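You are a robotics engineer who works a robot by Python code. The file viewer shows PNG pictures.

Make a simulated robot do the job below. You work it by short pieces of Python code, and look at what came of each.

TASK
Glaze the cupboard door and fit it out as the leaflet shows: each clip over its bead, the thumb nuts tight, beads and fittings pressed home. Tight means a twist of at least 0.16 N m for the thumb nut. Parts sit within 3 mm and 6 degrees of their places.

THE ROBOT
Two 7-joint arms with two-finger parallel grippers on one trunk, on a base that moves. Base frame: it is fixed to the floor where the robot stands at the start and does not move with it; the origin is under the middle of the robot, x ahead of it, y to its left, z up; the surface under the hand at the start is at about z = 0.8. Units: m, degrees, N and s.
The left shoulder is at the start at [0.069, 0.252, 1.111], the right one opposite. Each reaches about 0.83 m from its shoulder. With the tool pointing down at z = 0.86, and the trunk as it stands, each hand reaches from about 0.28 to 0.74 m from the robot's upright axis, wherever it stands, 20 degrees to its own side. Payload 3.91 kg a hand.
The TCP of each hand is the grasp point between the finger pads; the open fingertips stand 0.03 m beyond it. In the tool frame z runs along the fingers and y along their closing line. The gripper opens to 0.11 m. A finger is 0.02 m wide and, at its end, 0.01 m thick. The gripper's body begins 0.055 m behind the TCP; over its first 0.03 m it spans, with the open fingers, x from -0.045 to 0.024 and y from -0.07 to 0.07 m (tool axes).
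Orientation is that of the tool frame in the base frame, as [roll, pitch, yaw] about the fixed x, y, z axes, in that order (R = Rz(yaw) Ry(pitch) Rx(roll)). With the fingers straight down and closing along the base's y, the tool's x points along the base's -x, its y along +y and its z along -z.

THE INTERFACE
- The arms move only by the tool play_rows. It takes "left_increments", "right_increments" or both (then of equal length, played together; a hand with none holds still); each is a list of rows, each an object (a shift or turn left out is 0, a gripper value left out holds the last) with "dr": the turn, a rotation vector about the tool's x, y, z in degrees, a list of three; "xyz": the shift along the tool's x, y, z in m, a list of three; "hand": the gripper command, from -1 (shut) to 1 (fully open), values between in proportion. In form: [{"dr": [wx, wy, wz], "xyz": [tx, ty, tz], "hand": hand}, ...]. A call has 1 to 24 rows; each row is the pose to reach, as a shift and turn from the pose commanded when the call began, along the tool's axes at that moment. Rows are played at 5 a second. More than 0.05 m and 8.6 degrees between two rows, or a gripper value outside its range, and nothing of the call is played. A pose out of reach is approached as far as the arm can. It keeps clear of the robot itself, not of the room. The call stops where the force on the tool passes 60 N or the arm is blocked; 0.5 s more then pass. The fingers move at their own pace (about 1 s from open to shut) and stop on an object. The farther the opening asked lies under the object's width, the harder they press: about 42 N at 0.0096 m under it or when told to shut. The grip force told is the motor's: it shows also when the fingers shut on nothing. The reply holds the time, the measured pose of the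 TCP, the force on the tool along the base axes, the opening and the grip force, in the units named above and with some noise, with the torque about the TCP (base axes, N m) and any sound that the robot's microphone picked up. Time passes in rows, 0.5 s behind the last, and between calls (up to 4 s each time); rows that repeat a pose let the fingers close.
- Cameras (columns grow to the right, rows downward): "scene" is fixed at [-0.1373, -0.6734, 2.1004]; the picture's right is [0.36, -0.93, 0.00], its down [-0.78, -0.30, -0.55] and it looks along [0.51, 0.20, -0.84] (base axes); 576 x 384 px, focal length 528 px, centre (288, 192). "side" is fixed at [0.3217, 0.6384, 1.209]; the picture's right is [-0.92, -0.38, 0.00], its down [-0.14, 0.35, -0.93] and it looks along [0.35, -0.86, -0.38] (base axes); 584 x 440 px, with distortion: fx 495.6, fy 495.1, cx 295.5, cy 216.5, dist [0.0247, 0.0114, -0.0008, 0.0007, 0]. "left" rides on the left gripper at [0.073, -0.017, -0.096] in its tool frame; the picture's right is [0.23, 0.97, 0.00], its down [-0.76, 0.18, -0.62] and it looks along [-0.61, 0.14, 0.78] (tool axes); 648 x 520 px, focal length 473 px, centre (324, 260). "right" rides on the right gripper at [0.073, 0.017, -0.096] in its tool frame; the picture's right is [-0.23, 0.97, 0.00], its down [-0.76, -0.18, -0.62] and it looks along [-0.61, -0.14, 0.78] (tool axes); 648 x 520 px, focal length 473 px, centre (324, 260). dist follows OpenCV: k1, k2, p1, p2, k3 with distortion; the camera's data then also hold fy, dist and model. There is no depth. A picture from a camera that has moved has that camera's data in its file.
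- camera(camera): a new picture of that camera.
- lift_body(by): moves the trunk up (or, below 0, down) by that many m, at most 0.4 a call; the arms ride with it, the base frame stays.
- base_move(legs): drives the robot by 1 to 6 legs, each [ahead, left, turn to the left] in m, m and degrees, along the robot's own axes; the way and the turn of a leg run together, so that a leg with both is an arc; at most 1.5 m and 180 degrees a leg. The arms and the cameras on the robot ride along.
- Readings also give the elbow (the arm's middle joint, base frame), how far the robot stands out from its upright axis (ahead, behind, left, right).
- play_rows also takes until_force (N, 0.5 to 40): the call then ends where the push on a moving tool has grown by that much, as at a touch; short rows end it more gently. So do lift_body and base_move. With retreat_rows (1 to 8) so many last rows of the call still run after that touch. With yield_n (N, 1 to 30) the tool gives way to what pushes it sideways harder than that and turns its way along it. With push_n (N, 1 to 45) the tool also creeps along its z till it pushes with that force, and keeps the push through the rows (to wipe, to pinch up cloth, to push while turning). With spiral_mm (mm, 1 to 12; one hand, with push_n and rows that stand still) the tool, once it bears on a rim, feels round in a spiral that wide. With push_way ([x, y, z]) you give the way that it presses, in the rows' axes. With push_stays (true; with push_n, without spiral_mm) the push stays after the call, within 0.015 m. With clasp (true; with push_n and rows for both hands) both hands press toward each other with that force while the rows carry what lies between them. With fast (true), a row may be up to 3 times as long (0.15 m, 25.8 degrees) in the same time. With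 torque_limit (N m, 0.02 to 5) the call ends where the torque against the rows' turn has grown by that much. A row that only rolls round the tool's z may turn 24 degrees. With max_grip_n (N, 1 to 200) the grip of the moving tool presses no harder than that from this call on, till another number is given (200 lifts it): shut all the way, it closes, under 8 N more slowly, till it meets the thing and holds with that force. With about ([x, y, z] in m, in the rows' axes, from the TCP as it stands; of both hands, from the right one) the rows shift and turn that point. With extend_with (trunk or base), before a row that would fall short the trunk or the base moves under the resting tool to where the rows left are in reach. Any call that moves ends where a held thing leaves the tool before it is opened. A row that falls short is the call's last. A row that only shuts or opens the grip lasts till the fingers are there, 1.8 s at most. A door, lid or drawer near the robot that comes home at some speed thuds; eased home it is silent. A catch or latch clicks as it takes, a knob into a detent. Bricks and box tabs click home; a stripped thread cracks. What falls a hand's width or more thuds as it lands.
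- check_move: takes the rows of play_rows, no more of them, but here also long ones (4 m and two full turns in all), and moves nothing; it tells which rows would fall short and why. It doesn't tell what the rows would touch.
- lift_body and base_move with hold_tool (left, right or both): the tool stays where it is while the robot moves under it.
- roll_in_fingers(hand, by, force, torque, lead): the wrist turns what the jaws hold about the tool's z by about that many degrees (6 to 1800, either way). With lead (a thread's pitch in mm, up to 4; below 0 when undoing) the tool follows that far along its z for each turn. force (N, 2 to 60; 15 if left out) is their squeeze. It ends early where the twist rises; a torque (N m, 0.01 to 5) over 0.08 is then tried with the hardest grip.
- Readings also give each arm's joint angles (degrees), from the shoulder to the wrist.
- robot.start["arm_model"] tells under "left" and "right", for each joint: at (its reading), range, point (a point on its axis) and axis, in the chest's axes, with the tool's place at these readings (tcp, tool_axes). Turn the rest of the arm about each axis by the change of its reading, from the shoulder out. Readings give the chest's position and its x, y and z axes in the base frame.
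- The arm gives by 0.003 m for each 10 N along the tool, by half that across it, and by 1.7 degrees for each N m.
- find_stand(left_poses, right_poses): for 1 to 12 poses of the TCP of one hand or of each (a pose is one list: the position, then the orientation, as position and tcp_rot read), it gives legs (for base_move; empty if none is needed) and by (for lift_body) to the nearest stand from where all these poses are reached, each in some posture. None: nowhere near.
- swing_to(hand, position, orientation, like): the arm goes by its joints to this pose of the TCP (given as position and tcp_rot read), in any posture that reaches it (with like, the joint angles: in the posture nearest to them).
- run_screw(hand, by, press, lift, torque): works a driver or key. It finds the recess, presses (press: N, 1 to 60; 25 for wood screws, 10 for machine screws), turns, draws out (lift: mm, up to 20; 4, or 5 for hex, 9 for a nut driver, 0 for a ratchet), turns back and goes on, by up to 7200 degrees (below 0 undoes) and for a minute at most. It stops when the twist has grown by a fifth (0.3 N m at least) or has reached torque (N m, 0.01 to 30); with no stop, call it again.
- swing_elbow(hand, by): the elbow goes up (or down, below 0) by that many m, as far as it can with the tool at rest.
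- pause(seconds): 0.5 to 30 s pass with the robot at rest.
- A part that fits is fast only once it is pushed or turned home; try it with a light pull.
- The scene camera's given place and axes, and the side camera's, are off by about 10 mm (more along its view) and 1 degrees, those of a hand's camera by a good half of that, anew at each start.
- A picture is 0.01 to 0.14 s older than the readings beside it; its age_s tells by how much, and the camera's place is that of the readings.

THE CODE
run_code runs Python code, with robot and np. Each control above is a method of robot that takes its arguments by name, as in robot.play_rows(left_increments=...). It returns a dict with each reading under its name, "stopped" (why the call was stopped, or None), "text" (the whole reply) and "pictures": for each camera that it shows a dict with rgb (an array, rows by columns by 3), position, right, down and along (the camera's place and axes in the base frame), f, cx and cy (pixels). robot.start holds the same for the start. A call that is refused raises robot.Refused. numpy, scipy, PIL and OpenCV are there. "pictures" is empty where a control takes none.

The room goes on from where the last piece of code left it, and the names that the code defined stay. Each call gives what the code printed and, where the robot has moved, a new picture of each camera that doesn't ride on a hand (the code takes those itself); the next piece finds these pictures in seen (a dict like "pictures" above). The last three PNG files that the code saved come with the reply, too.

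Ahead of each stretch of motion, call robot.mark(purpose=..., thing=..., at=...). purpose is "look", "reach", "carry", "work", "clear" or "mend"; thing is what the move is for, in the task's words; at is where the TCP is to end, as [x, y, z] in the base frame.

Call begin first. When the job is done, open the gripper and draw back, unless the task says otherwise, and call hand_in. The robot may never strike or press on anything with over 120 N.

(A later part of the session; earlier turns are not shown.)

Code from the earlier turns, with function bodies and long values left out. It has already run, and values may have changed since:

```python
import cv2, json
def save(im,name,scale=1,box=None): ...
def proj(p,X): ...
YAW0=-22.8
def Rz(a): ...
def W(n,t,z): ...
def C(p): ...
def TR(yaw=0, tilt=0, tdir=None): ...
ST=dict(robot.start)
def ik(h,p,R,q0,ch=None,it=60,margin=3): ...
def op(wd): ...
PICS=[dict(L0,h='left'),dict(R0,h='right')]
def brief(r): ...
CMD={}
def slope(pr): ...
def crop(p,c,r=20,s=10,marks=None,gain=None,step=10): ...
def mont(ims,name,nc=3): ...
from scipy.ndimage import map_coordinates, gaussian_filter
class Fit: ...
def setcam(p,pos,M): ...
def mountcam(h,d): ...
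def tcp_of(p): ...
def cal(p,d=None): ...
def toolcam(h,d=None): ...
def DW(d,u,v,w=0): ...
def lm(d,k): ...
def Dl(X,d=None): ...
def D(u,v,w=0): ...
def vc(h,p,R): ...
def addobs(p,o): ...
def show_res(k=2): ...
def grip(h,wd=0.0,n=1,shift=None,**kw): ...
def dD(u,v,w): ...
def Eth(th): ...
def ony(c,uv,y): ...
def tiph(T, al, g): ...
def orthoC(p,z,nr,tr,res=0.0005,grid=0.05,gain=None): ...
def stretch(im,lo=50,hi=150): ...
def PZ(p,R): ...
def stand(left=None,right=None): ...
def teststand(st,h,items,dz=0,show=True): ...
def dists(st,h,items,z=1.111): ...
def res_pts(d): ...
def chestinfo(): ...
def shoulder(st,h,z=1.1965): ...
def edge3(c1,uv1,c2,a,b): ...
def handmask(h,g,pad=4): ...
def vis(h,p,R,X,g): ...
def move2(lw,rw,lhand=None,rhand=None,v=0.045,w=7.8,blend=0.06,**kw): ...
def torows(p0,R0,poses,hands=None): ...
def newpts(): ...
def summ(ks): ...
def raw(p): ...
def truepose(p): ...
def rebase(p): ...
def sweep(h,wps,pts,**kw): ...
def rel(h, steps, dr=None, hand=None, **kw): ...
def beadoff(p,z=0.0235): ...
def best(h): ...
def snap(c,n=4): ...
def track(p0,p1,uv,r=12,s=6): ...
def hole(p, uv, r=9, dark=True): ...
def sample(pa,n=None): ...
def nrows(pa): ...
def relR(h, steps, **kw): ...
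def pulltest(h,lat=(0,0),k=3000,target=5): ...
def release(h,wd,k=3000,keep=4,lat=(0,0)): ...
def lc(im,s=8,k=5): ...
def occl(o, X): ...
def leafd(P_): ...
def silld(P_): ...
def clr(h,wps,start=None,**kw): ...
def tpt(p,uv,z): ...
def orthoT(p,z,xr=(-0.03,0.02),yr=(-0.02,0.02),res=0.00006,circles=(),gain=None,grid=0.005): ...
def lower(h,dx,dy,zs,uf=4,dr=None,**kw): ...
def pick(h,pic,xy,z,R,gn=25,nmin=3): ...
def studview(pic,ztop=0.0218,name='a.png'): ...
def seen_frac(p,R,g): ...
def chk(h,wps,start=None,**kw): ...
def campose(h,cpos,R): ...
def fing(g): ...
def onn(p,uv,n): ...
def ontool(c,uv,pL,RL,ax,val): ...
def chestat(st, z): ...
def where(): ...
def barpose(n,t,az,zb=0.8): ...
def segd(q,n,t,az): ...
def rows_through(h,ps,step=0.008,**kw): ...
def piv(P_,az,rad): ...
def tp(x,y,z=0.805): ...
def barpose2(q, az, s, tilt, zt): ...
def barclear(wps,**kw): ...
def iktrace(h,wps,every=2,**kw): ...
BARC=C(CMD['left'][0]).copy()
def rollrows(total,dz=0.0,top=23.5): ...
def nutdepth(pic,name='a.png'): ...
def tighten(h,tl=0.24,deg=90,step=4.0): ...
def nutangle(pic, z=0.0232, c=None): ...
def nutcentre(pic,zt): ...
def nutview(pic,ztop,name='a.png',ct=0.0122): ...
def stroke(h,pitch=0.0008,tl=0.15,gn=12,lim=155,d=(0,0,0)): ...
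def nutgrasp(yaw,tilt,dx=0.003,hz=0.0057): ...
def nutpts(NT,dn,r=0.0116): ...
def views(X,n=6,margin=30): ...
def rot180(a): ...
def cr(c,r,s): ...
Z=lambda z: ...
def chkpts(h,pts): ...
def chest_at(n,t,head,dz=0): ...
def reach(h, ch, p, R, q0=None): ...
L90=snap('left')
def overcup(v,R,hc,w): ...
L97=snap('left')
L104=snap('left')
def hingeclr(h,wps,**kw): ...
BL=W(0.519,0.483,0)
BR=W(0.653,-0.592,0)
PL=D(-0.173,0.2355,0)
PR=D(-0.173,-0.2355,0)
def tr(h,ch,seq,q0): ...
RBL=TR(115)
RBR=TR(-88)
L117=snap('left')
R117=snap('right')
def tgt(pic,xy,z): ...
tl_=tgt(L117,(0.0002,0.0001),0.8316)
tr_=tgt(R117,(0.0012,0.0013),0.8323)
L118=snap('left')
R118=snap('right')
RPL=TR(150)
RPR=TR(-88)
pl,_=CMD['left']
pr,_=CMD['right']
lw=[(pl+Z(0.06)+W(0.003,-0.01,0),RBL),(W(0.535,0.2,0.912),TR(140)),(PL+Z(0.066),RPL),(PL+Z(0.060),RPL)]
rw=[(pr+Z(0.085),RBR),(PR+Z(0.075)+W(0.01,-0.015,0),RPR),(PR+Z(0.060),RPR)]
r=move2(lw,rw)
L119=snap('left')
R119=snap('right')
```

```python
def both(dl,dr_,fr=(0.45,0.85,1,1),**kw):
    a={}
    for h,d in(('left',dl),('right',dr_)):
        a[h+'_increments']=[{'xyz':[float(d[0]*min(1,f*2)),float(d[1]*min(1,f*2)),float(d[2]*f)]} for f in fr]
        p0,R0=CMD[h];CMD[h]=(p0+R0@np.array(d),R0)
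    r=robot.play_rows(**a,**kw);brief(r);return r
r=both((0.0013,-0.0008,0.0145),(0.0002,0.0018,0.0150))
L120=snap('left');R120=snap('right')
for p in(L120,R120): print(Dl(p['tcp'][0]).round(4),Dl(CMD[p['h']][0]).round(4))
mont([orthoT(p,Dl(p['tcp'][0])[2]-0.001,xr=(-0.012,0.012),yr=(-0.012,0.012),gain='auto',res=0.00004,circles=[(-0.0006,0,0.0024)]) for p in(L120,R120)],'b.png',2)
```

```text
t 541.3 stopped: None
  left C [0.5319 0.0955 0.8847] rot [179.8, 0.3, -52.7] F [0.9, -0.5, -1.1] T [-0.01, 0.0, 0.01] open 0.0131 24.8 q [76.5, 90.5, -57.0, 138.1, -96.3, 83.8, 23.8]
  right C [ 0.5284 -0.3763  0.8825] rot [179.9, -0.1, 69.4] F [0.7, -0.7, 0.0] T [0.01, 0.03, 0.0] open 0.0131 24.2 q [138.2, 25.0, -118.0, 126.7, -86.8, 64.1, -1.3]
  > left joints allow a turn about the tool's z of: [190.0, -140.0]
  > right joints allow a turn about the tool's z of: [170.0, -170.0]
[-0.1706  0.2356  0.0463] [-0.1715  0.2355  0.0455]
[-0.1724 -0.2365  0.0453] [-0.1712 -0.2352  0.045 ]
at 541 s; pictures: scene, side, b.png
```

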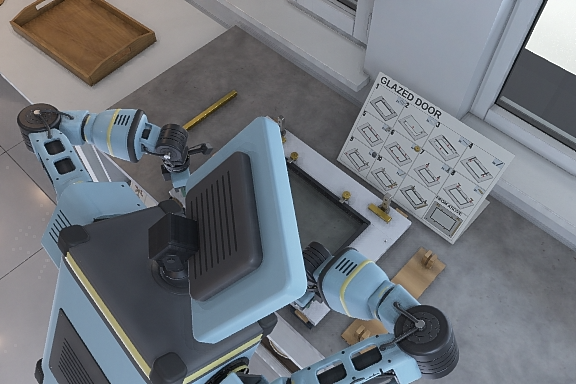

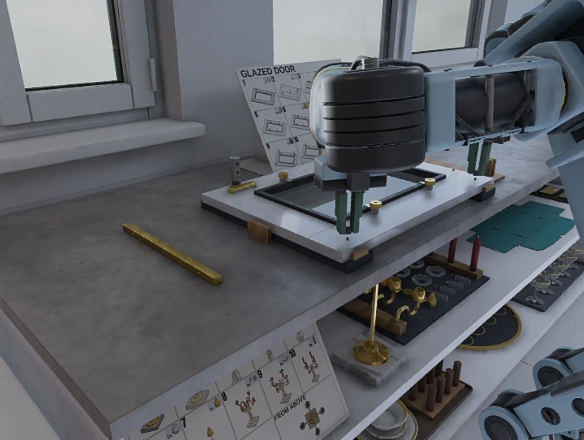

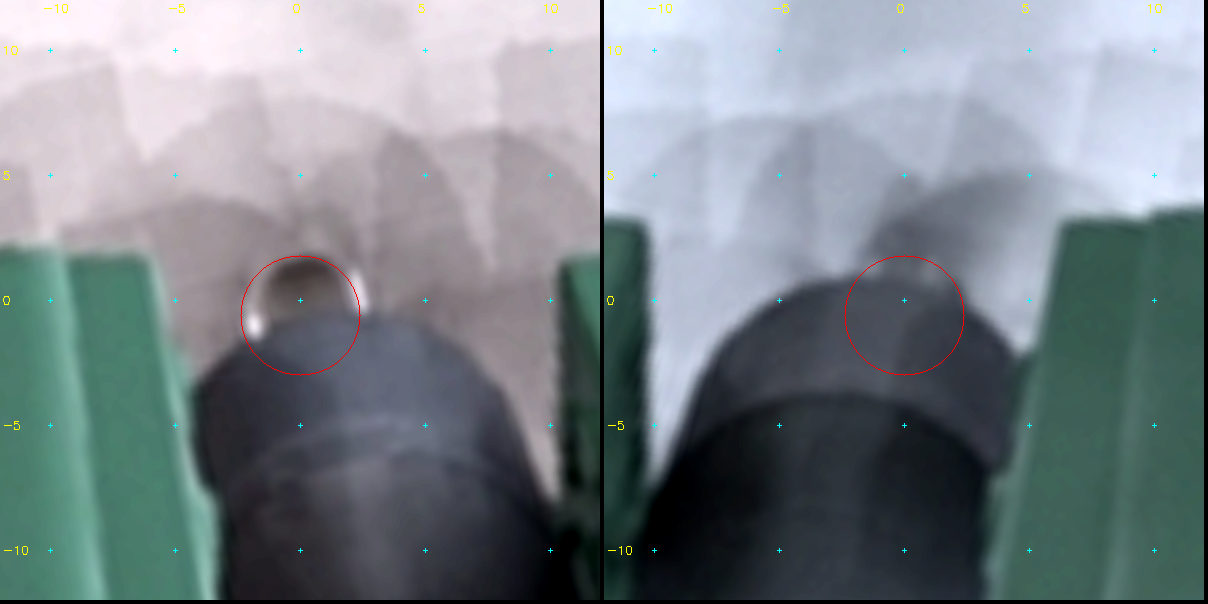

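```python
r=lower('left',0.0001,0.0001,[0.003,0.006,0.009,0.012,0.015,0.017],uf=4.5)
robot.mark(purpose='carry',thing='buffer',at=[float(x) for x in PR+Z(0.034)])
r=lower('right',0.0005,0.0,[0.003,0.006,0.009,0.012,0.015,0.017],uf=4.5)
L121=snap('left');R121=snap('right')
for p in(L121,R121): print(Dl(p['tcp'][0]).round(4))
mont([orthoT(p,0.0325,xr=(-0.015,0.02),yr=(-0.016,0.016),gain='auto',res=0.00005,circles=[(-0.0006,0,0.007)]) for p in(L121,R121)],'b.png',2)
```

```text
t 542.8 stopped: stopped in row 5 (left hand): the force on the tool changed by as much as was asked; the commanded pose now lies on the row's line, as far along as the tool got | left C [0.53   0.0943 0.875 ] rot [179.8, 0.3, -52.7] F(C) [-0.6 -0.3  0.5] T(C) [-0.04  0.04 -0.02] open 0.0131 24.9 q [75.5, 90.2, -57.6, 137.9, -97.6, 82.9, 24.0] chest [0.108, -0.3214, 1.1244]
  > left joints allow a turn about the tool's z of: [190.0, -140.0]
  > stopped in row 5 (left hand): the force on the tool changed by as much as was asked; the commanded pose now lies on the row's line, as far along as the tool got
   door-local [-0.1715  0.2343  0.0383]
t 544.0 stopped: stopped in row 4 (right hand): the force on the tool changed by as much as was asked; the commanded pose now lies on the row's line, as far along as the tool got | right C [ 0.5295 -0.3749  0.8787] rot [179.9, 0.0, 69.4] F(C) [-0.8 -1.9 -0.8] T(C) [-0.03  0.04  0.  ] open 0.0131 24.4 q [137.4, 24.7, -118.4, 126.4, -87.7, 63.8, -1.0] chest [0.108, -0.3215, 1.1244]
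  > right joints allow a turn about the tool's z of: [170.0, -170.0]
  > stopped in row 4 (right hand): the force on the tool changed by as much as was asked; the commanded pose now lies on the row's line, as far along as the tool got
   door-local [-0.1722 -0.235   0.0407]
[-0.1714  0.2343  0.0386]
[-0.1722 -0.235   0.0407]
at 544 s; pictures: scene, side, b.png
```

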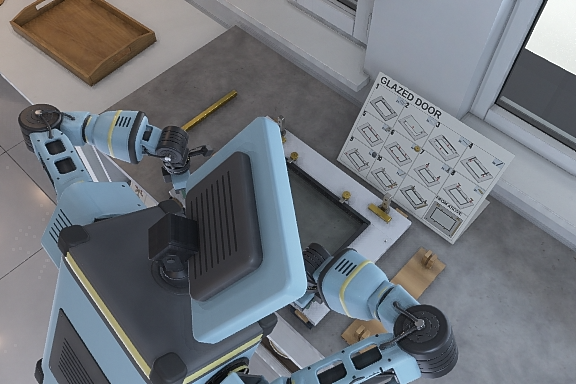

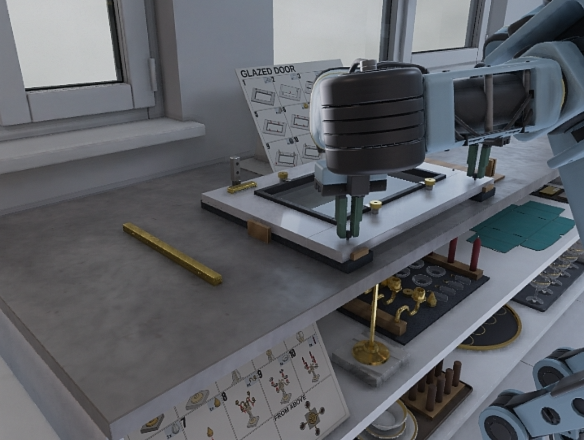

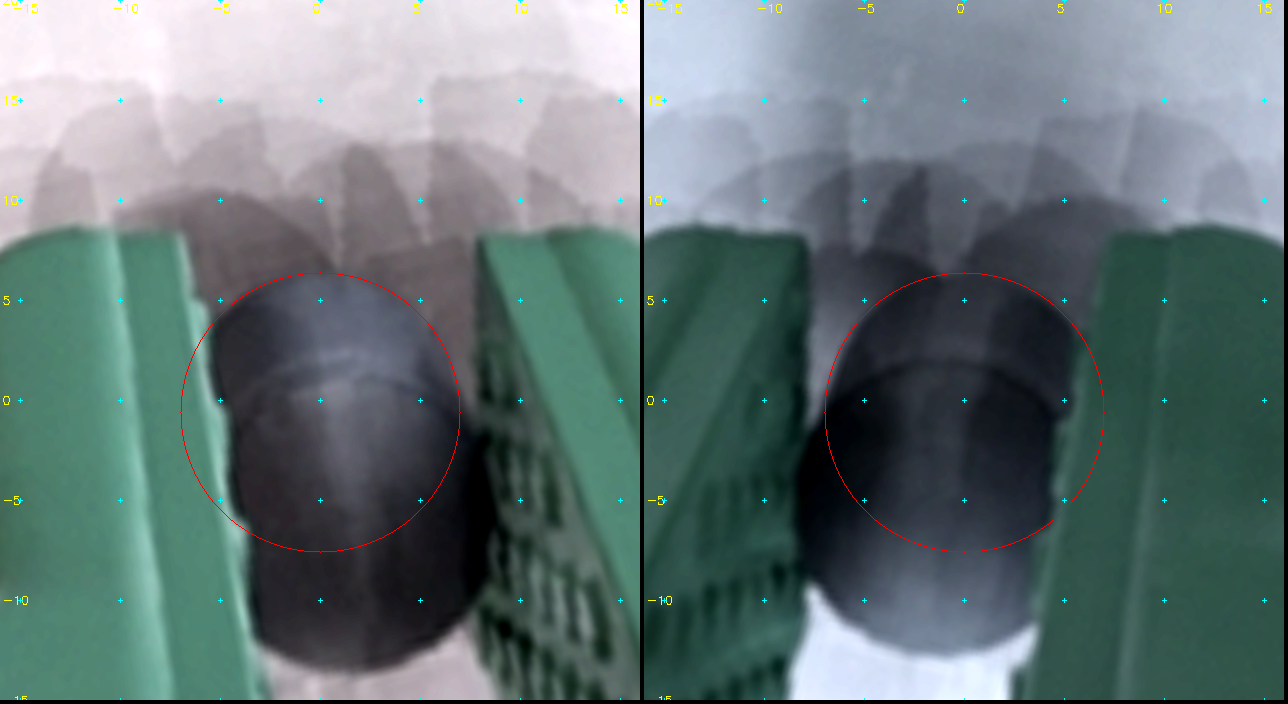

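```python
def edgept(p,z,n0,t0,axis,half=0.006,span=0.008):
    # position of the door's edge (a step in brightness) near a guess; axis 'n' or 't' is the way across it
    s=np.arange(-half,half,0.0001);o=np.linspace(-span,span,41);S,O=np.meshgrid(s,o,indexing='ij')
    N,T_=(n0+S,t0+O) if axis=='n' else (n0+O,t0+S)
    uv=proj(p,np.stack([N,T_,np.full_like(N,z)],-1)@Rz(YAW0).T).astype(np.float32)
    g=cv2.remap(p['rgb'].astype(np.float32).mean(2),uv[...,0]-0.5,uv[...,1]-0.5,cv2.INTER_LINEAR).mean(1)
    d=np.abs(np.gradient(gaussian_filter(g,2)));k=np.argmax(d);return round((n0 if axis=='n' else t0)+s[k],4),round(float(d[k]),1)
zd=D(0,0,0.001)[2]
mont([orthoC(p,zd,(0.49,0.57),(0.05,0.15),res=0.00018,grid=0.01) for p in(L119,L120,L121)]+[orthoC(p,zd,(0.49,0.62),(-0.43,-0.33),res=0.00018,grid=0.01) for p in(R119,R120,R121)],'a.png',3)
for p in(L119,L120,L121,R119,R120,R121): print(C(p['tcp'][0]+p['tcp'][1]@np.array([-0.0007,0,0.0325])))
```

```text
[0.5271 0.0954 0.8661]
[0.5304 0.096  0.8514]
[0.5297 0.0947 0.8436]
[ 0.5261 -0.3764  0.8666]
[ 0.5288 -0.377   0.8504]
[ 0.529  -0.3756  0.8458]
at 544 s; pictures: a.png
```

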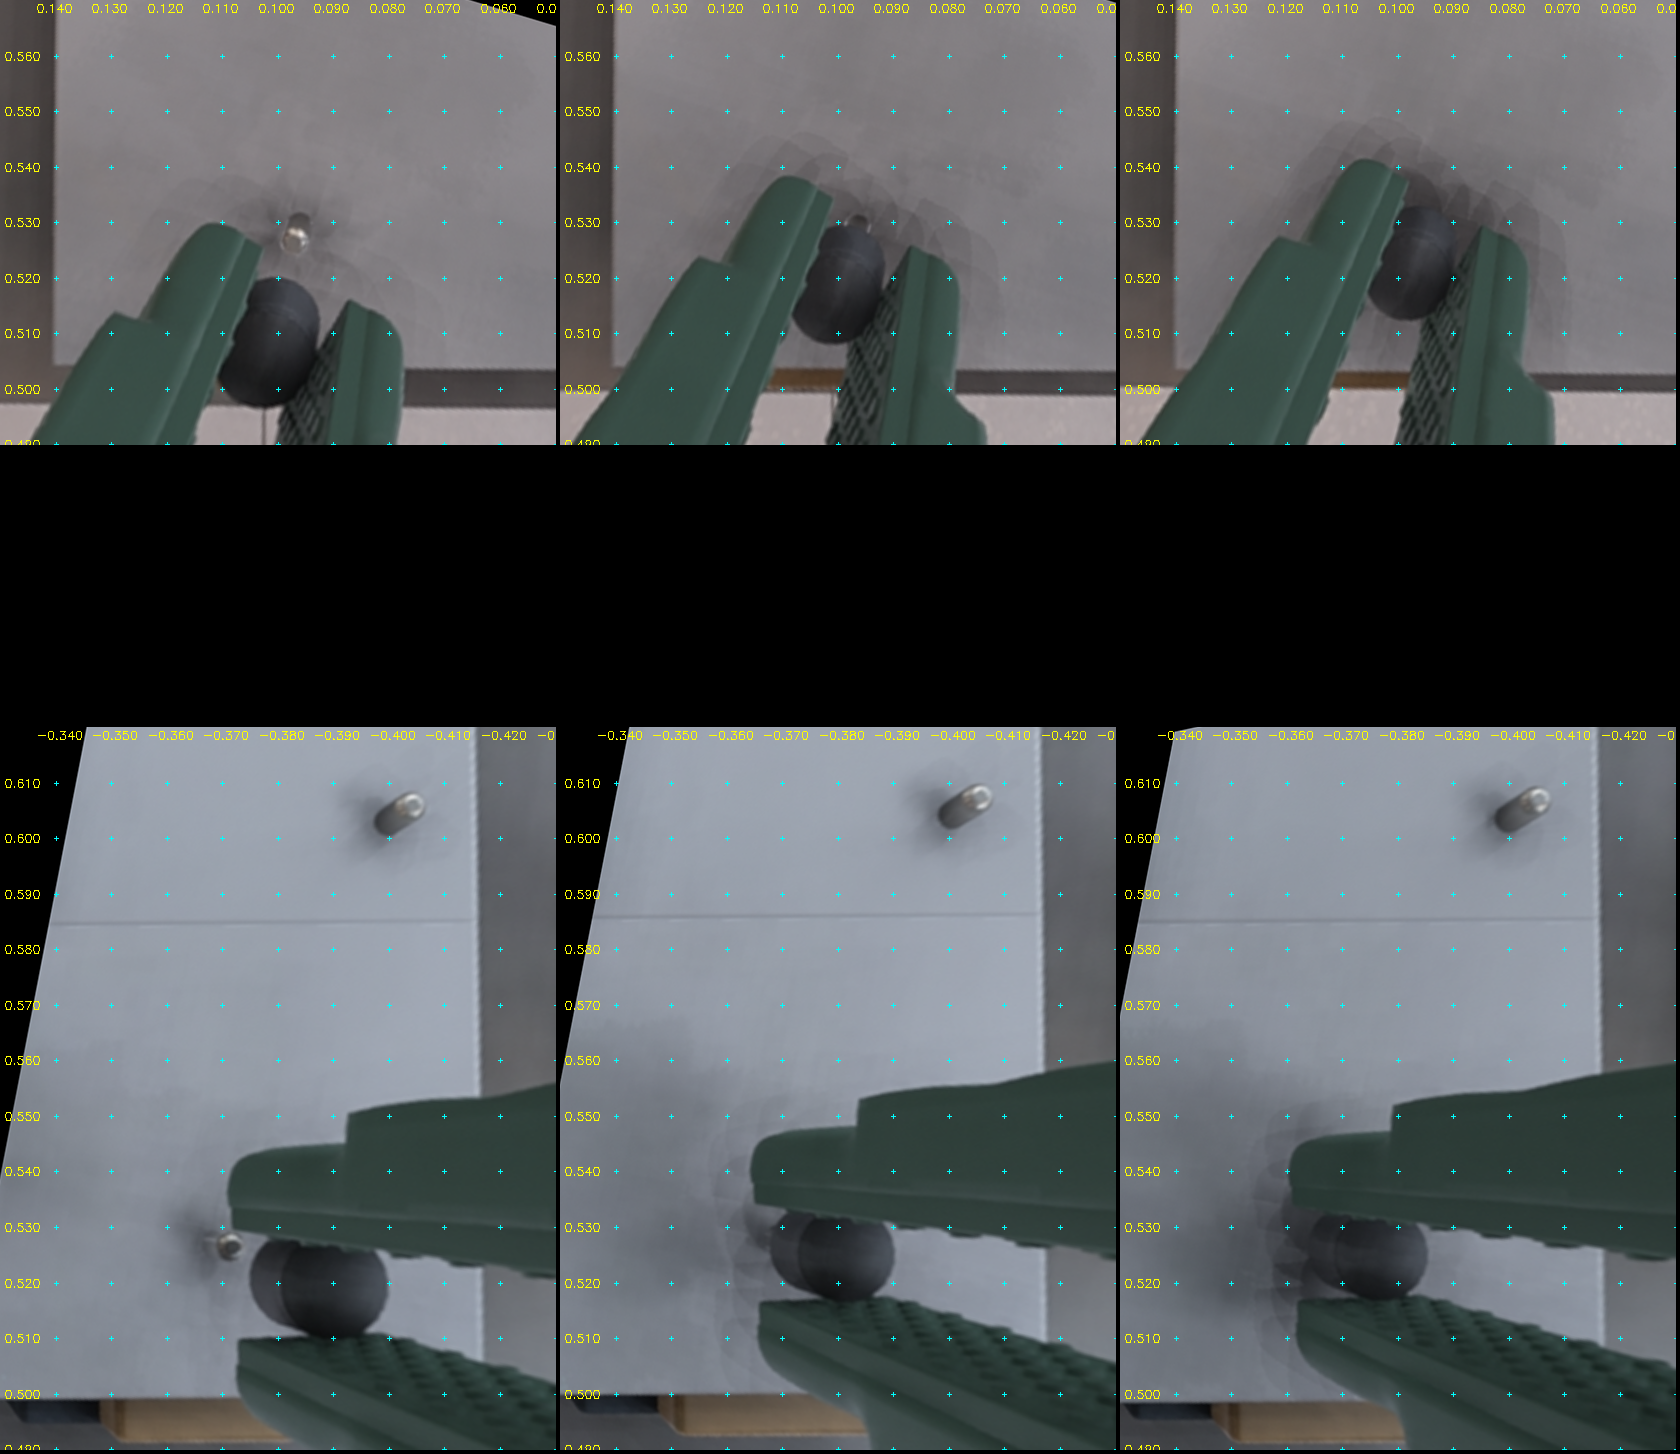

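```python
robot.mark(purpose='work',thing='buffer',at=[float(x) for x in PL+Z(0.0335)])
r=rel('left',[(-0.0005,0.0004,-0.001),(-0.0005,0.0004,-0.004),(-0.0005,0.0004,-0.007),(-0.0005,0.0004,-0.010),(-0.0005,0.0004,-0.010),(-0.0005,0.0004,-0.010)])
L122=snap('left');print(Dl(L122['tcp'][0]).round(4))
mont([orthoT(p,0.0325,xr=(-0.015,0.02),yr=(-0.016,0.016),gain='auto',res=0.00005,circles=[(-0.0006,0,0.007)]) for p in(L121,L122)],'b.png',2)
```

```text
t 545.4 stopped: None | left C [0.5295 0.0936 0.8703] rot [179.8, 0.3, -52.8] F(C) [-1.7 -1.9 10.7] T(C) [-0.02  0.03  0.01] open 0.0131 25.3 q [74.7, 90.1, -58.2, 137.6, -98.7, 81.9, 23.9] chest [0.1076, -0.3205, 1.124]
  > left joints allow a turn about the tool's z of: [190.0, -140.0]
  > heard: snap
   door-local [-0.1723  0.2335  0.0327]
[-0.1723  0.2342  0.0325]
at 545 s; pictures: scene, side, b.png
```

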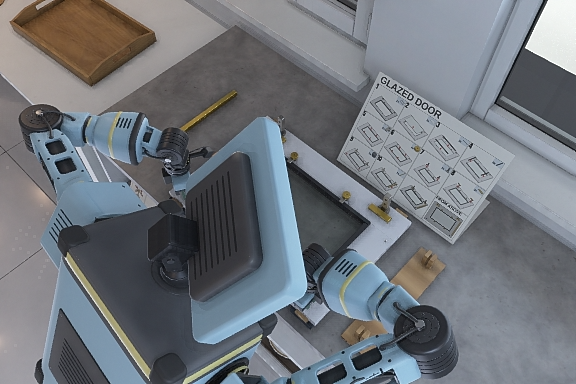

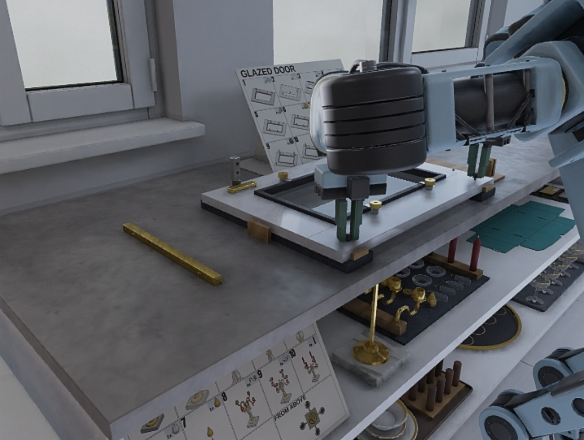

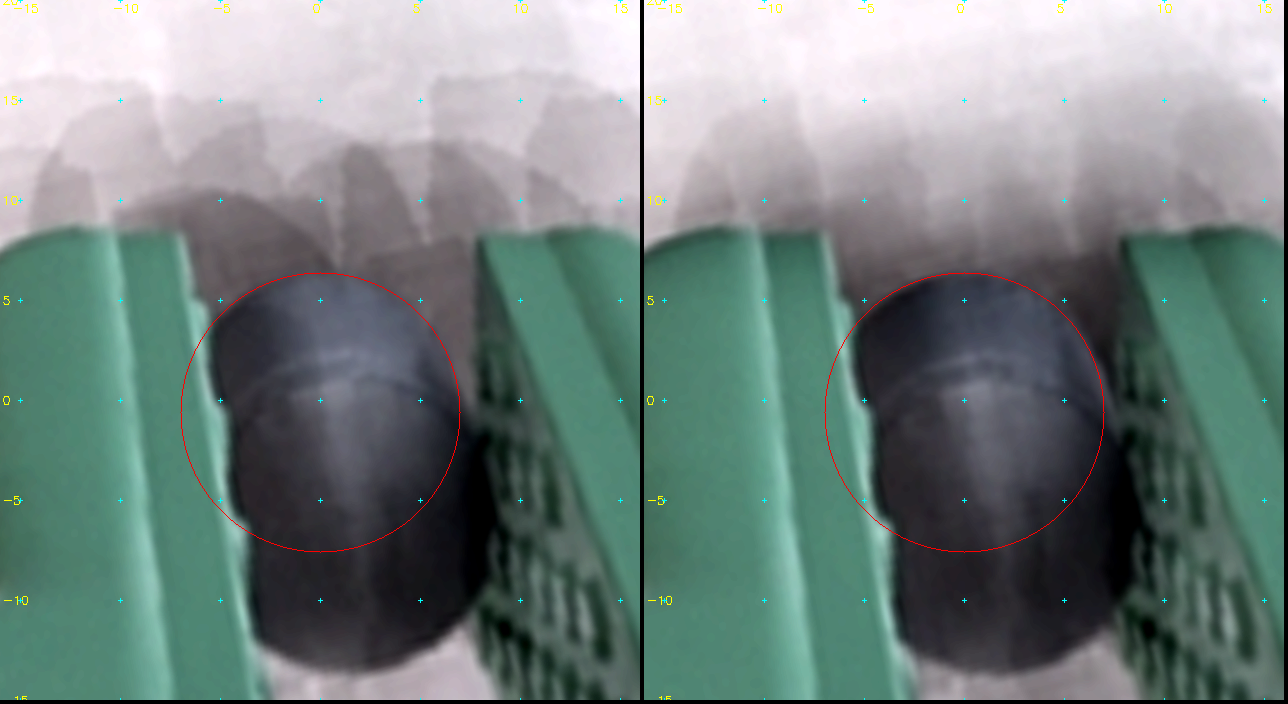

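```python
robot.mark(purpose='work',thing='buffer',at=[float(x) for x in PR+Z(0.0335)])
s=(-0.0002,-0.0007)
r=rel('right',[s+(-0.001,),s+(-0.004,),s+(-0.007,),s+(-0.010,),s+(-0.0125,),s+(-0.0125,),s+(-0.0125,)])
R122=snap('right');print(Dl(R122['tcp'][0]).round(4),'left F',C(ST['left_contact_force']))
mont([orthoT(p,0.0325,xr=(-0.015,0.02),yr=(-0.016,0.016),gain='auto',res=0.00005,circles=[(-0.0006,0,0.007)]) for p in(R121,R122)],'b.png',2)
```

```text
t 546.9 stopped: None | right C [ 0.5294 -0.3755  0.8716] rot [179.5, -0.2, 69.5] F(C) [ 2.3 -0.8 17.7] T(C) [0.01 0.   0.02] open 0.0131 25.1 q [136.6, 24.7, -118.8, 126.4, -89.3, 63.4, -0.4] chest [0.1072, -0.3201, 1.1241]
  > right joints allow a turn about the tool's z of: [170.0, -170.0]
  > heard: snap
   door-local [-0.1717 -0.2356  0.034 ]
[-0.1724 -0.2354  0.0342] left F [-1.5003 -2.3663 11.    ]
at 547 s; pictures: scene, side, b.png
```

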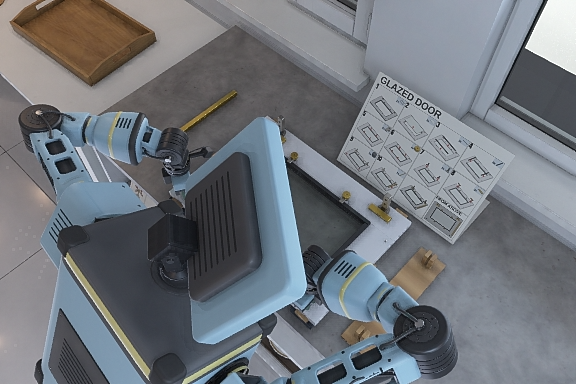

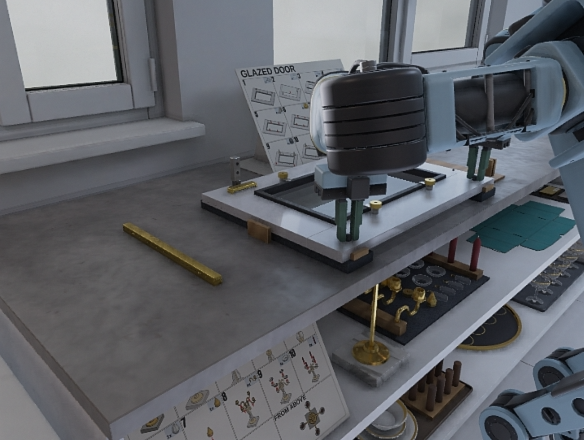

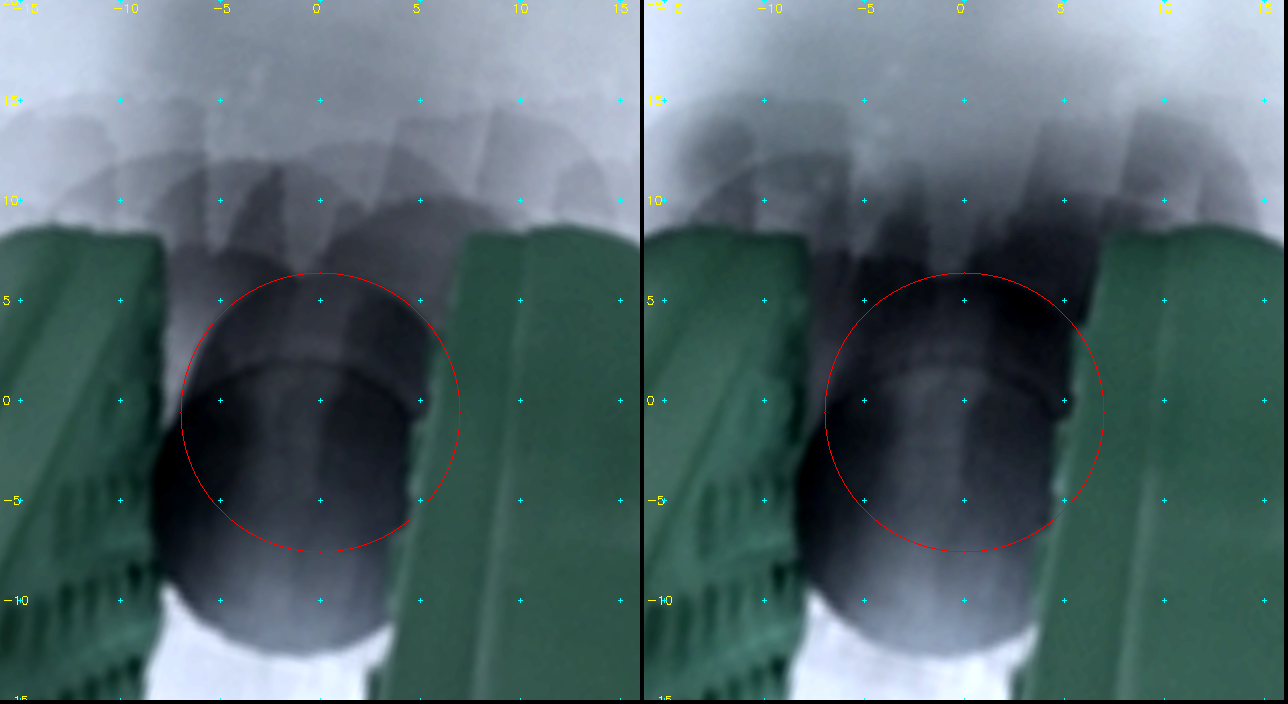

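```python
robot.mark(purpose='clear',thing='buffer',at=[float(x) for x in PL+Z(0.10)])
a={}
for h,up in(('left',0.0025),('right',0.0045)):
    a[h+'_increments']=[{'xyz':[0,0,-up*0.7]},{'xyz':[0,0,-up]},{'xyz':[0,0,-up],'hand':op(0.034)}]
r=robot.play_rows(**a);brief(r);CMD['left']=best('left');CMD['right']=best('right')
P1=D(-0.10,-0.265,0.004);P2=D(0.10,-0.265,0.004);E1=D(-0.15,-0.265,0.02);E2=D(0.15,-0.265,0.02)
res=[]
for n_ in(0.44,0.48,0.52):
  for t_ in(-0.54,-0.58,-0.62):
    for z in(0.93,0.97):
      for yaw in(10,20,30):
        for tilt in(10,20,30):
            R=TR(yaw,tilt,yaw);p=W(n_,t_,z);v=vis('right',p,R,np.array([P1,P2,E1,E2]),0.11)
            if all(x[2] for x in v[:3]):
                q,e1,e2,ps=ik('right',p,R,np.array([136,50,-118,115,-85,70,-120.]),margin=6)
                if e1<0.001 and e2<0.5: res.append((round(float(np.linalg.norm(np.asarray(vc('right',p,R)['position'])-P1)),3),n_,t_,z,yaw,tilt,q.round(0).tolist(),v))
for x_ in sorted(res)[:12]: print(x_)
```

```text
t 547.9 stopped: None
  left C [0.5294 0.0945 0.8687] rot [179.7, 0.1, -52.7] F [-2.1, -0.5, 1.7] T [-0.01, -0.02, -0.03] open 0.0337 0.0 q [74.5, 90.5, -58.3, 137.7, -98.8, 81.3, 23.7]
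  right C [ 0.5289 -0.3749  0.8698] rot [179.9, 0.1, 69.4] F [-0.2, -0.6, 0.3] T [0.0, 0.03, 0.01] open 0.0339 0.1 q [136.4, 24.4, -118.9, 126.3, -89.1, 63.6, -0.4]
  > left joints allow a turn about the tool's z of: [190.0, -140.0]
  > right joints allow a turn about the tool's z of: [170.0, -170.0]
at 548 s; pictures: scene, side
```

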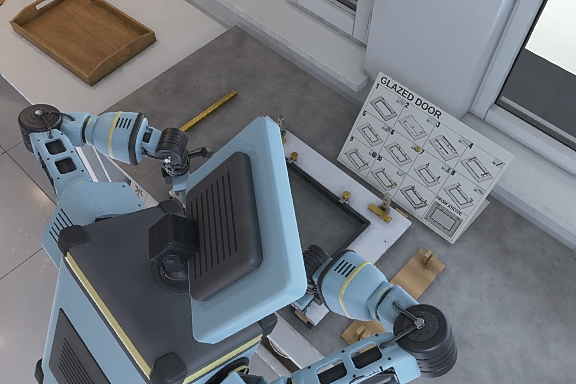

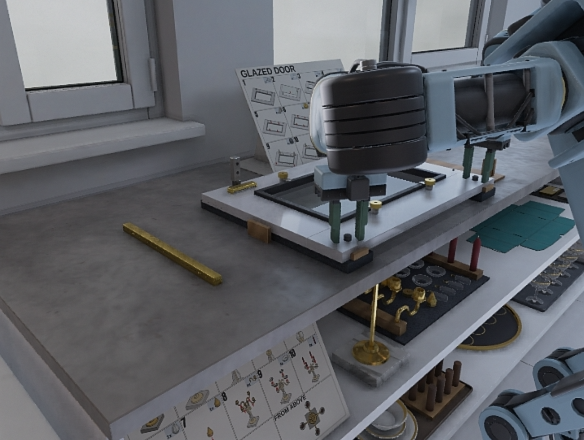

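```python
res=[];nv=0
for n_ in(0.50,0.54,0.58,0.62):
  for t_ in(-0.54,-0.58,-0.62,-0.66):
    for z in(0.93,0.97):
      for yaw in(10,25,40,55):
        for tilt in(0,12,24,36):
            R=TR(yaw,tilt,yaw);p=W(n_,t_,z);v=vis('right',p,R,np.array([P1,P2,E1,E2]),0.11)
            if v[0][2] and v[2][2]:
                nv+=1
                q,e1,e2,ps=ik('right',p,R,np.array([136,50,-118,115,-85,70,-120.]),margin=5)
                if e1<0.001 and e2<0.5: res.append((-int(v[1][2]),round(float(np.linalg.norm(np.asarray(vc('right',p,R)['position'])-P1)),3),n_,t_,z,yaw,tilt,q.round(0).tolist(),v))
print(nv,len(res))
for x_ in sorted(res)[:14]: print(x_)
```

```text
62 8
(-1, 0.277, 0.58, -0.54, 0.97, 40, 24, [145.0, 70.0, -113.0, 132.0, -89.0, 62.0, -164.0], [(505, 90, True), (325, 264, True), (604, 30, True), (301, 305, True)])
(-1, 0.28, 0.58, -0.54, 0.97, 40, 12, [145.0, 62.0, -113.0, 127.0, -83.0, 72.0, -163.0], [(512, 156, True), (337, 336, True), (603, 95, True), (311, 380, False)])
(-1, 0.391, 0.5, -0.66, 0.93, 55, 36, [14.0, 142.0, -32.0, 129.0, -150.0, -28.0, -131.0], [(445, 219, True), (285, 285, True), (509, 214, True), (258, 310, True)])
(0, 0.266, 0.54, -0.54, 0.93, 40, 0, [143.0, 58.0, -117.0, 130.0, -84.0, 78.0, -158.0], [(496, 317, True), (325, 485, False), (580, 271, True), (297, 533, False)])
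(0, 0.294, 0.54, -0.54, 0.97, 40, 0, [147.0, 59.0, -113.0, 129.0, -78.0, 82.0, -159.0], [(476, 269, True), (325, 437, False), (546, 221, True), (299, 483, False)])
(0, 0.307, 0.5, -0.54, 0.97, 25, 0, [150.0, 63.0, -115.0, 137.0, -78.0, 82.0, -140.0], [(503, 283, True), (403, 455, False), (554, 232, True), (389, 501, False)])
(0, 0.313, 0.5, -0.54, 0.97, 40, 0, [149.0, 63.0, -114.0, 137.0, -78.0, 83.0, -155.0], [(437, 312, True), (304, 460, False), (495, 275, True), (280, 503, False)])
(0, 0.316, 0.5, -0.54, 0.97, 55, 0, [113.0, 64.0, -73.0, 137.0, -83.0, 100.0, -167.0], [(371, 328, True), (204, 451, False), (434, 304, True), (169, 491, False)])
at 548 s; pictures: none, as the robot has not moved
```

```python
print(BARC)
BC=W(0.7694,0.3086,0);RBAR=TR(180)
pl,Rl=CMD['left'];pr,Rr=CMD['right']
robot.mark(purpose='reach',thing='brass bar',at=[float(x) for x in BC+Z(0.8345)])
r=move2([(pl+Z(0.05),Rl),(BC+Z(0.94),RBAR)],[(pr+Z(0.07),Rr),(W(0.54,-0.62,0.985),Rr)],lhand=[(1.0,0.036)])
L123=snap('left');save(L123['rgb'],'a.png');z_=L123['tcp'][0][2];print(C(L123['tcp'][0]),C(CMD['left'][0]))
save(np.ascontiguousarray(np.rot90(orthoT(L123,z_-0.814,xr=(-0.17,0.04),yr=(-0.025,0.025),res=0.00012,gain='auto',grid=0.01))),'b.png')
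```

```text
[0.7694 0.3086 0.8363]
t 550.6 stopped: None
  left C [0.7681 0.3082 0.9388] rot [179.9, 0.5, -23.0] F [0.1, -0.3, 0.0] T [0.02, 0.03, 0.02] open 0.0354 0.0 q [99.7, 61.1, -50.2, 56.4, -110.6, 103.7, -4.7]
  right C [ 0.5404 -0.6187  0.9837] rot [179.9, -0.1, 69.5] F [-0.3, 0.0, -0.7] T [-0.02, 0.04, 0.0] open 0.0339 0.1 q [149.6, 71.1, -112.9, 125.4, -78.4, 89.5, -45.6]
  > left joints allow a turn about the tool's z of: [170.0, -180.0]
  > right joints allow a turn about the tool's z of: [220.0, -120.0]
[0.7681 0.3082 0.9389] [0.7694 0.3086 0.94  ]
at 551 s; pictures: scene, side, a.png, b.png
```

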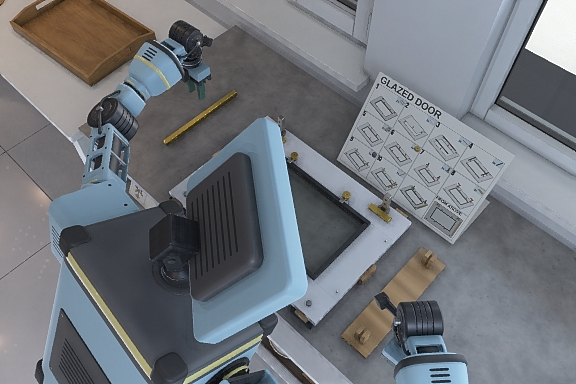

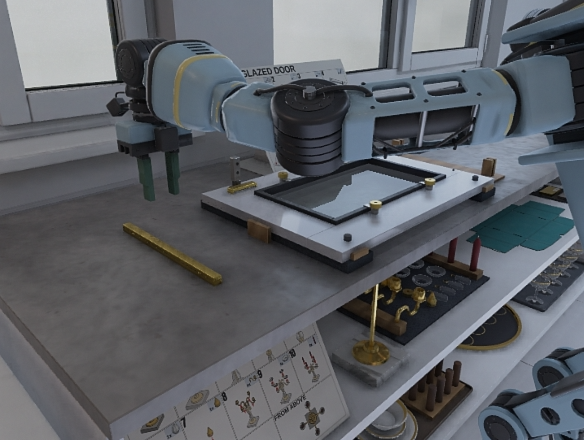

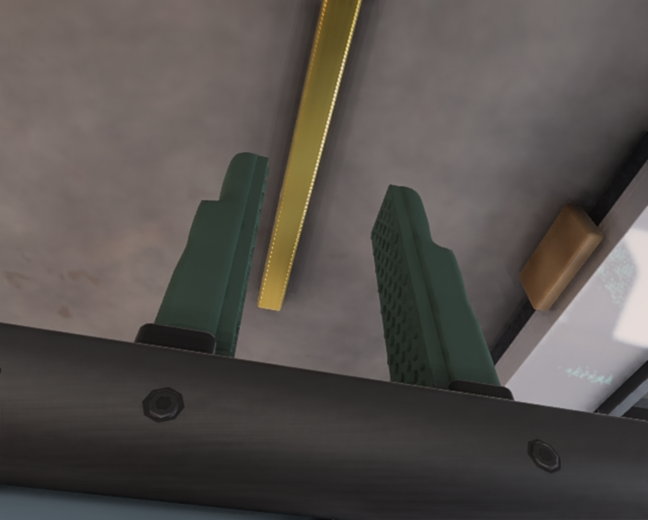

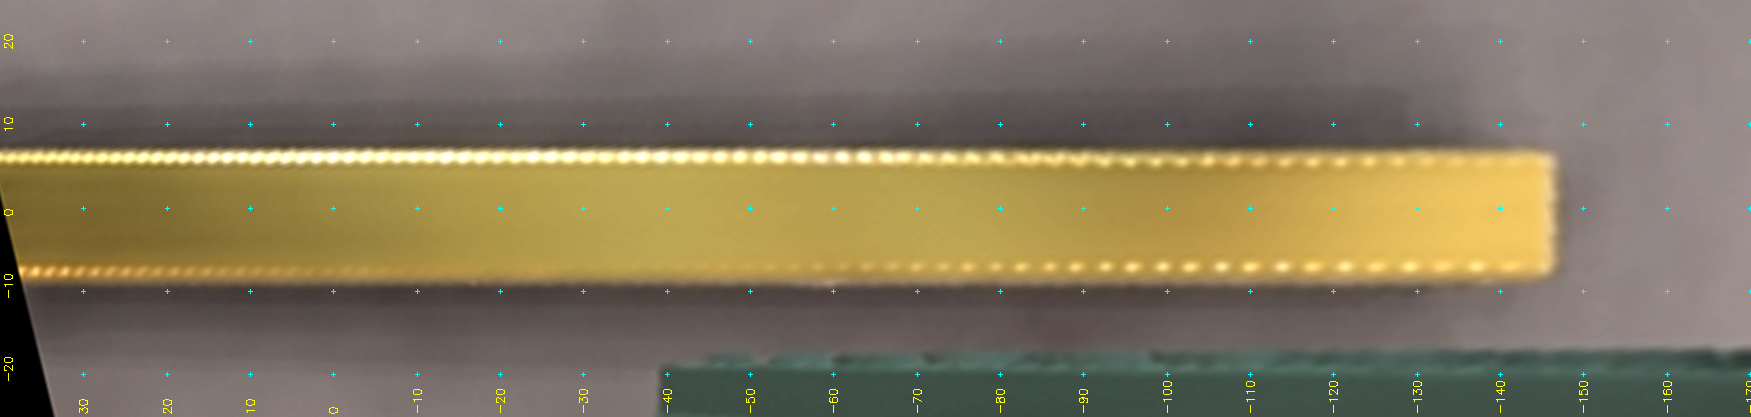

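```python
SD=snap('side',8);SC=snap('scene',8);cs,cc=cal(SD),cal(SC)
mont([crop(L123,(270,305),r=16,s=14,gain='auto'),crop(L97,(284,278),r=16,s=14,gain='auto'),crop(SD,(127,229),r=10,s=22,gain='auto'),crop(SD,(216,278),r=10,s=22,gain='auto'),crop(SC,(166,141),r=10,s=22,gain='auto'),crop(SC,(235,93),r=10,s=22,gain='auto')],'a.png',3)
mont([orthoC(cal(L123),0.8135,(0.605,0.645),(0.29,0.33),res=0.0001,grid=0.005),orthoC(cal(L97),0.8135,(0.605,0.645),(0.29,0.33),res=0.0001,grid=0.005),orthoC(cs,0.8135,(0.605,0.645),(0.29,0.33),res=0.0001,grid=0.005),orthoC(cs,0.8135,(0.895,0.935),(0.29,0.33),res=0.0001,grid=0.005),orthoC(cal(L104),0.8135,(0.895,0.935),(0.29,0.33),res=0.0001,grid=0.005),orthoC(cc,0.8135,(0.605,0.645),(0.29,0.33),res=0.0001,grid=0.005),orthoC(cc,0.8135,(0.895,0.935),(0.29,0.33),res=0.0001,grid=0.005),orthoC(cal(L90),0.8135,(0.605,0.645),(0.29,0.33),res=0.0001,grid=0.005)],'b.png',4)
```

```text
at 551 s; pictures: a.png, b.png
```

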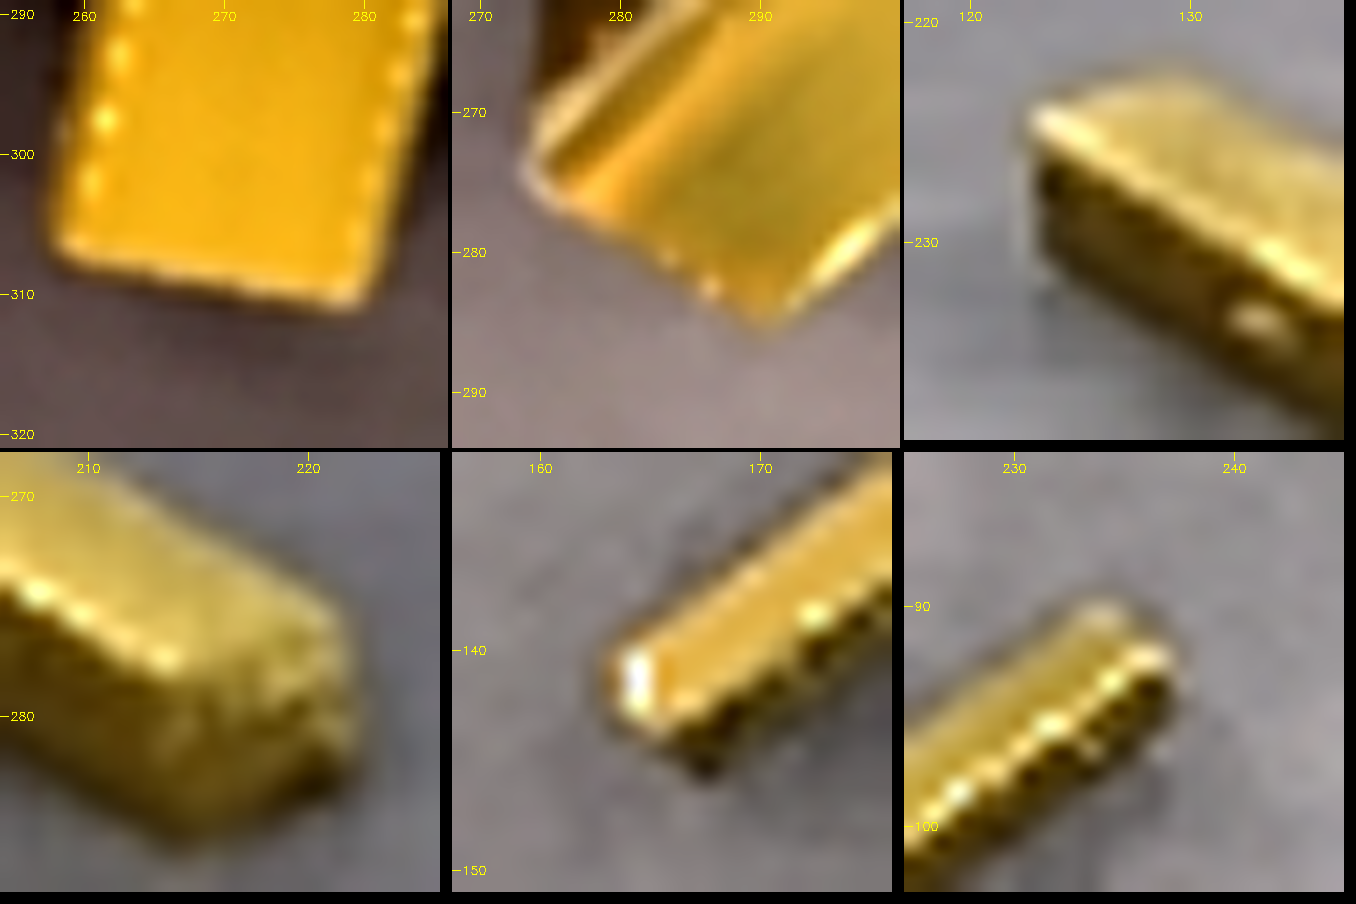

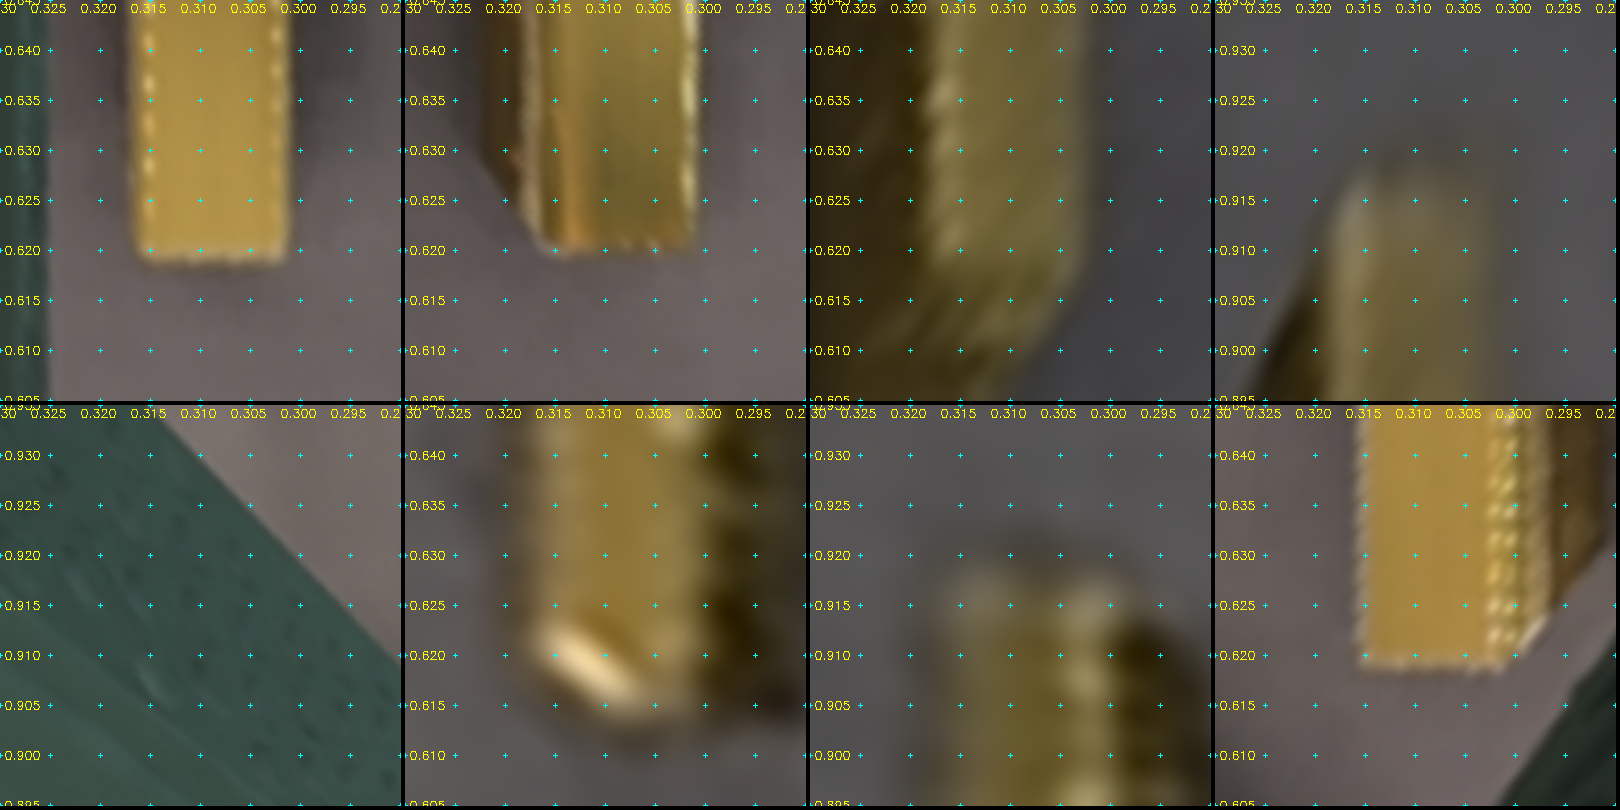

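```python
zd=D(0,0,0.001)[2]
print(views(D(0.1,-0.265,0.003),8,10),views(D(-0.1,-0.265,0.003),10,10))
ims=[orthoC(cal(p),zd,(0.575,0.62),(-0.43,-0.385),res=0.00011,grid=0.005) for p in(R119,R121,R122,PICS[143])]+[orthoC(cal(p),zd,(0.78,0.825),(-0.43,-0.385),res=0.00011,grid=0.005) for p in(PICS[59],PICS[9],SC,SD)]
mont(ims,'a.png',4);print(C(D(-0.1,-0.265,0)),C(D(0.1,-0.265,0)))
```

```text
[(0.235, 59, 'left', 111.8, [118.0, 316.0]), (0.306, 133, 'left', 364.7, [280.0, 301.0]), (0.311, 132, 'left', 363.3, [287.0, 280.0]), (0.345, 9, 'right', 13.1, [534.0, 178.0]), (0.409, 10, 'right', 15.4, [500.0, 128.0]), (0.467, 64, 'right', 118.2, [329.0, 288.0]), (0.467, 76, 'right', 138.4, [329.0, 288.0]), (0.468, 27, 'right', 42.3, [329.0, 287.0])] [(0.175, 191, 'right', 546.9, [557.0, 233.0]), (0.179, 189, 'right', 544.0, [550.0, 224.0]), (0.182, 187, 'right', 541.3, [543.0, 212.0]), (0.195, 185, 'right', 540.2, [538.0, 188.0]), (0.265, 25, 'right', 38.0, [340.0, 131.0]), (0.276, 143, 'left', 416.6, [630.0, 264.0]), (0.286, 85, 'right', 156.8, [110.0, 224.0]), (0.287, 89, 'right', 169.8, [111.0, 224.0]), (0.289, 93, 'right', 175.0, [110.0, 226.0]), (0.289, 94, 'right', 176.6, [111.0, 226.0])]
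[ 0.6011 -0.405   0.8376] [ 0.8011 -0.4053  0.8376]
at 551 s; pictures: a.png
```

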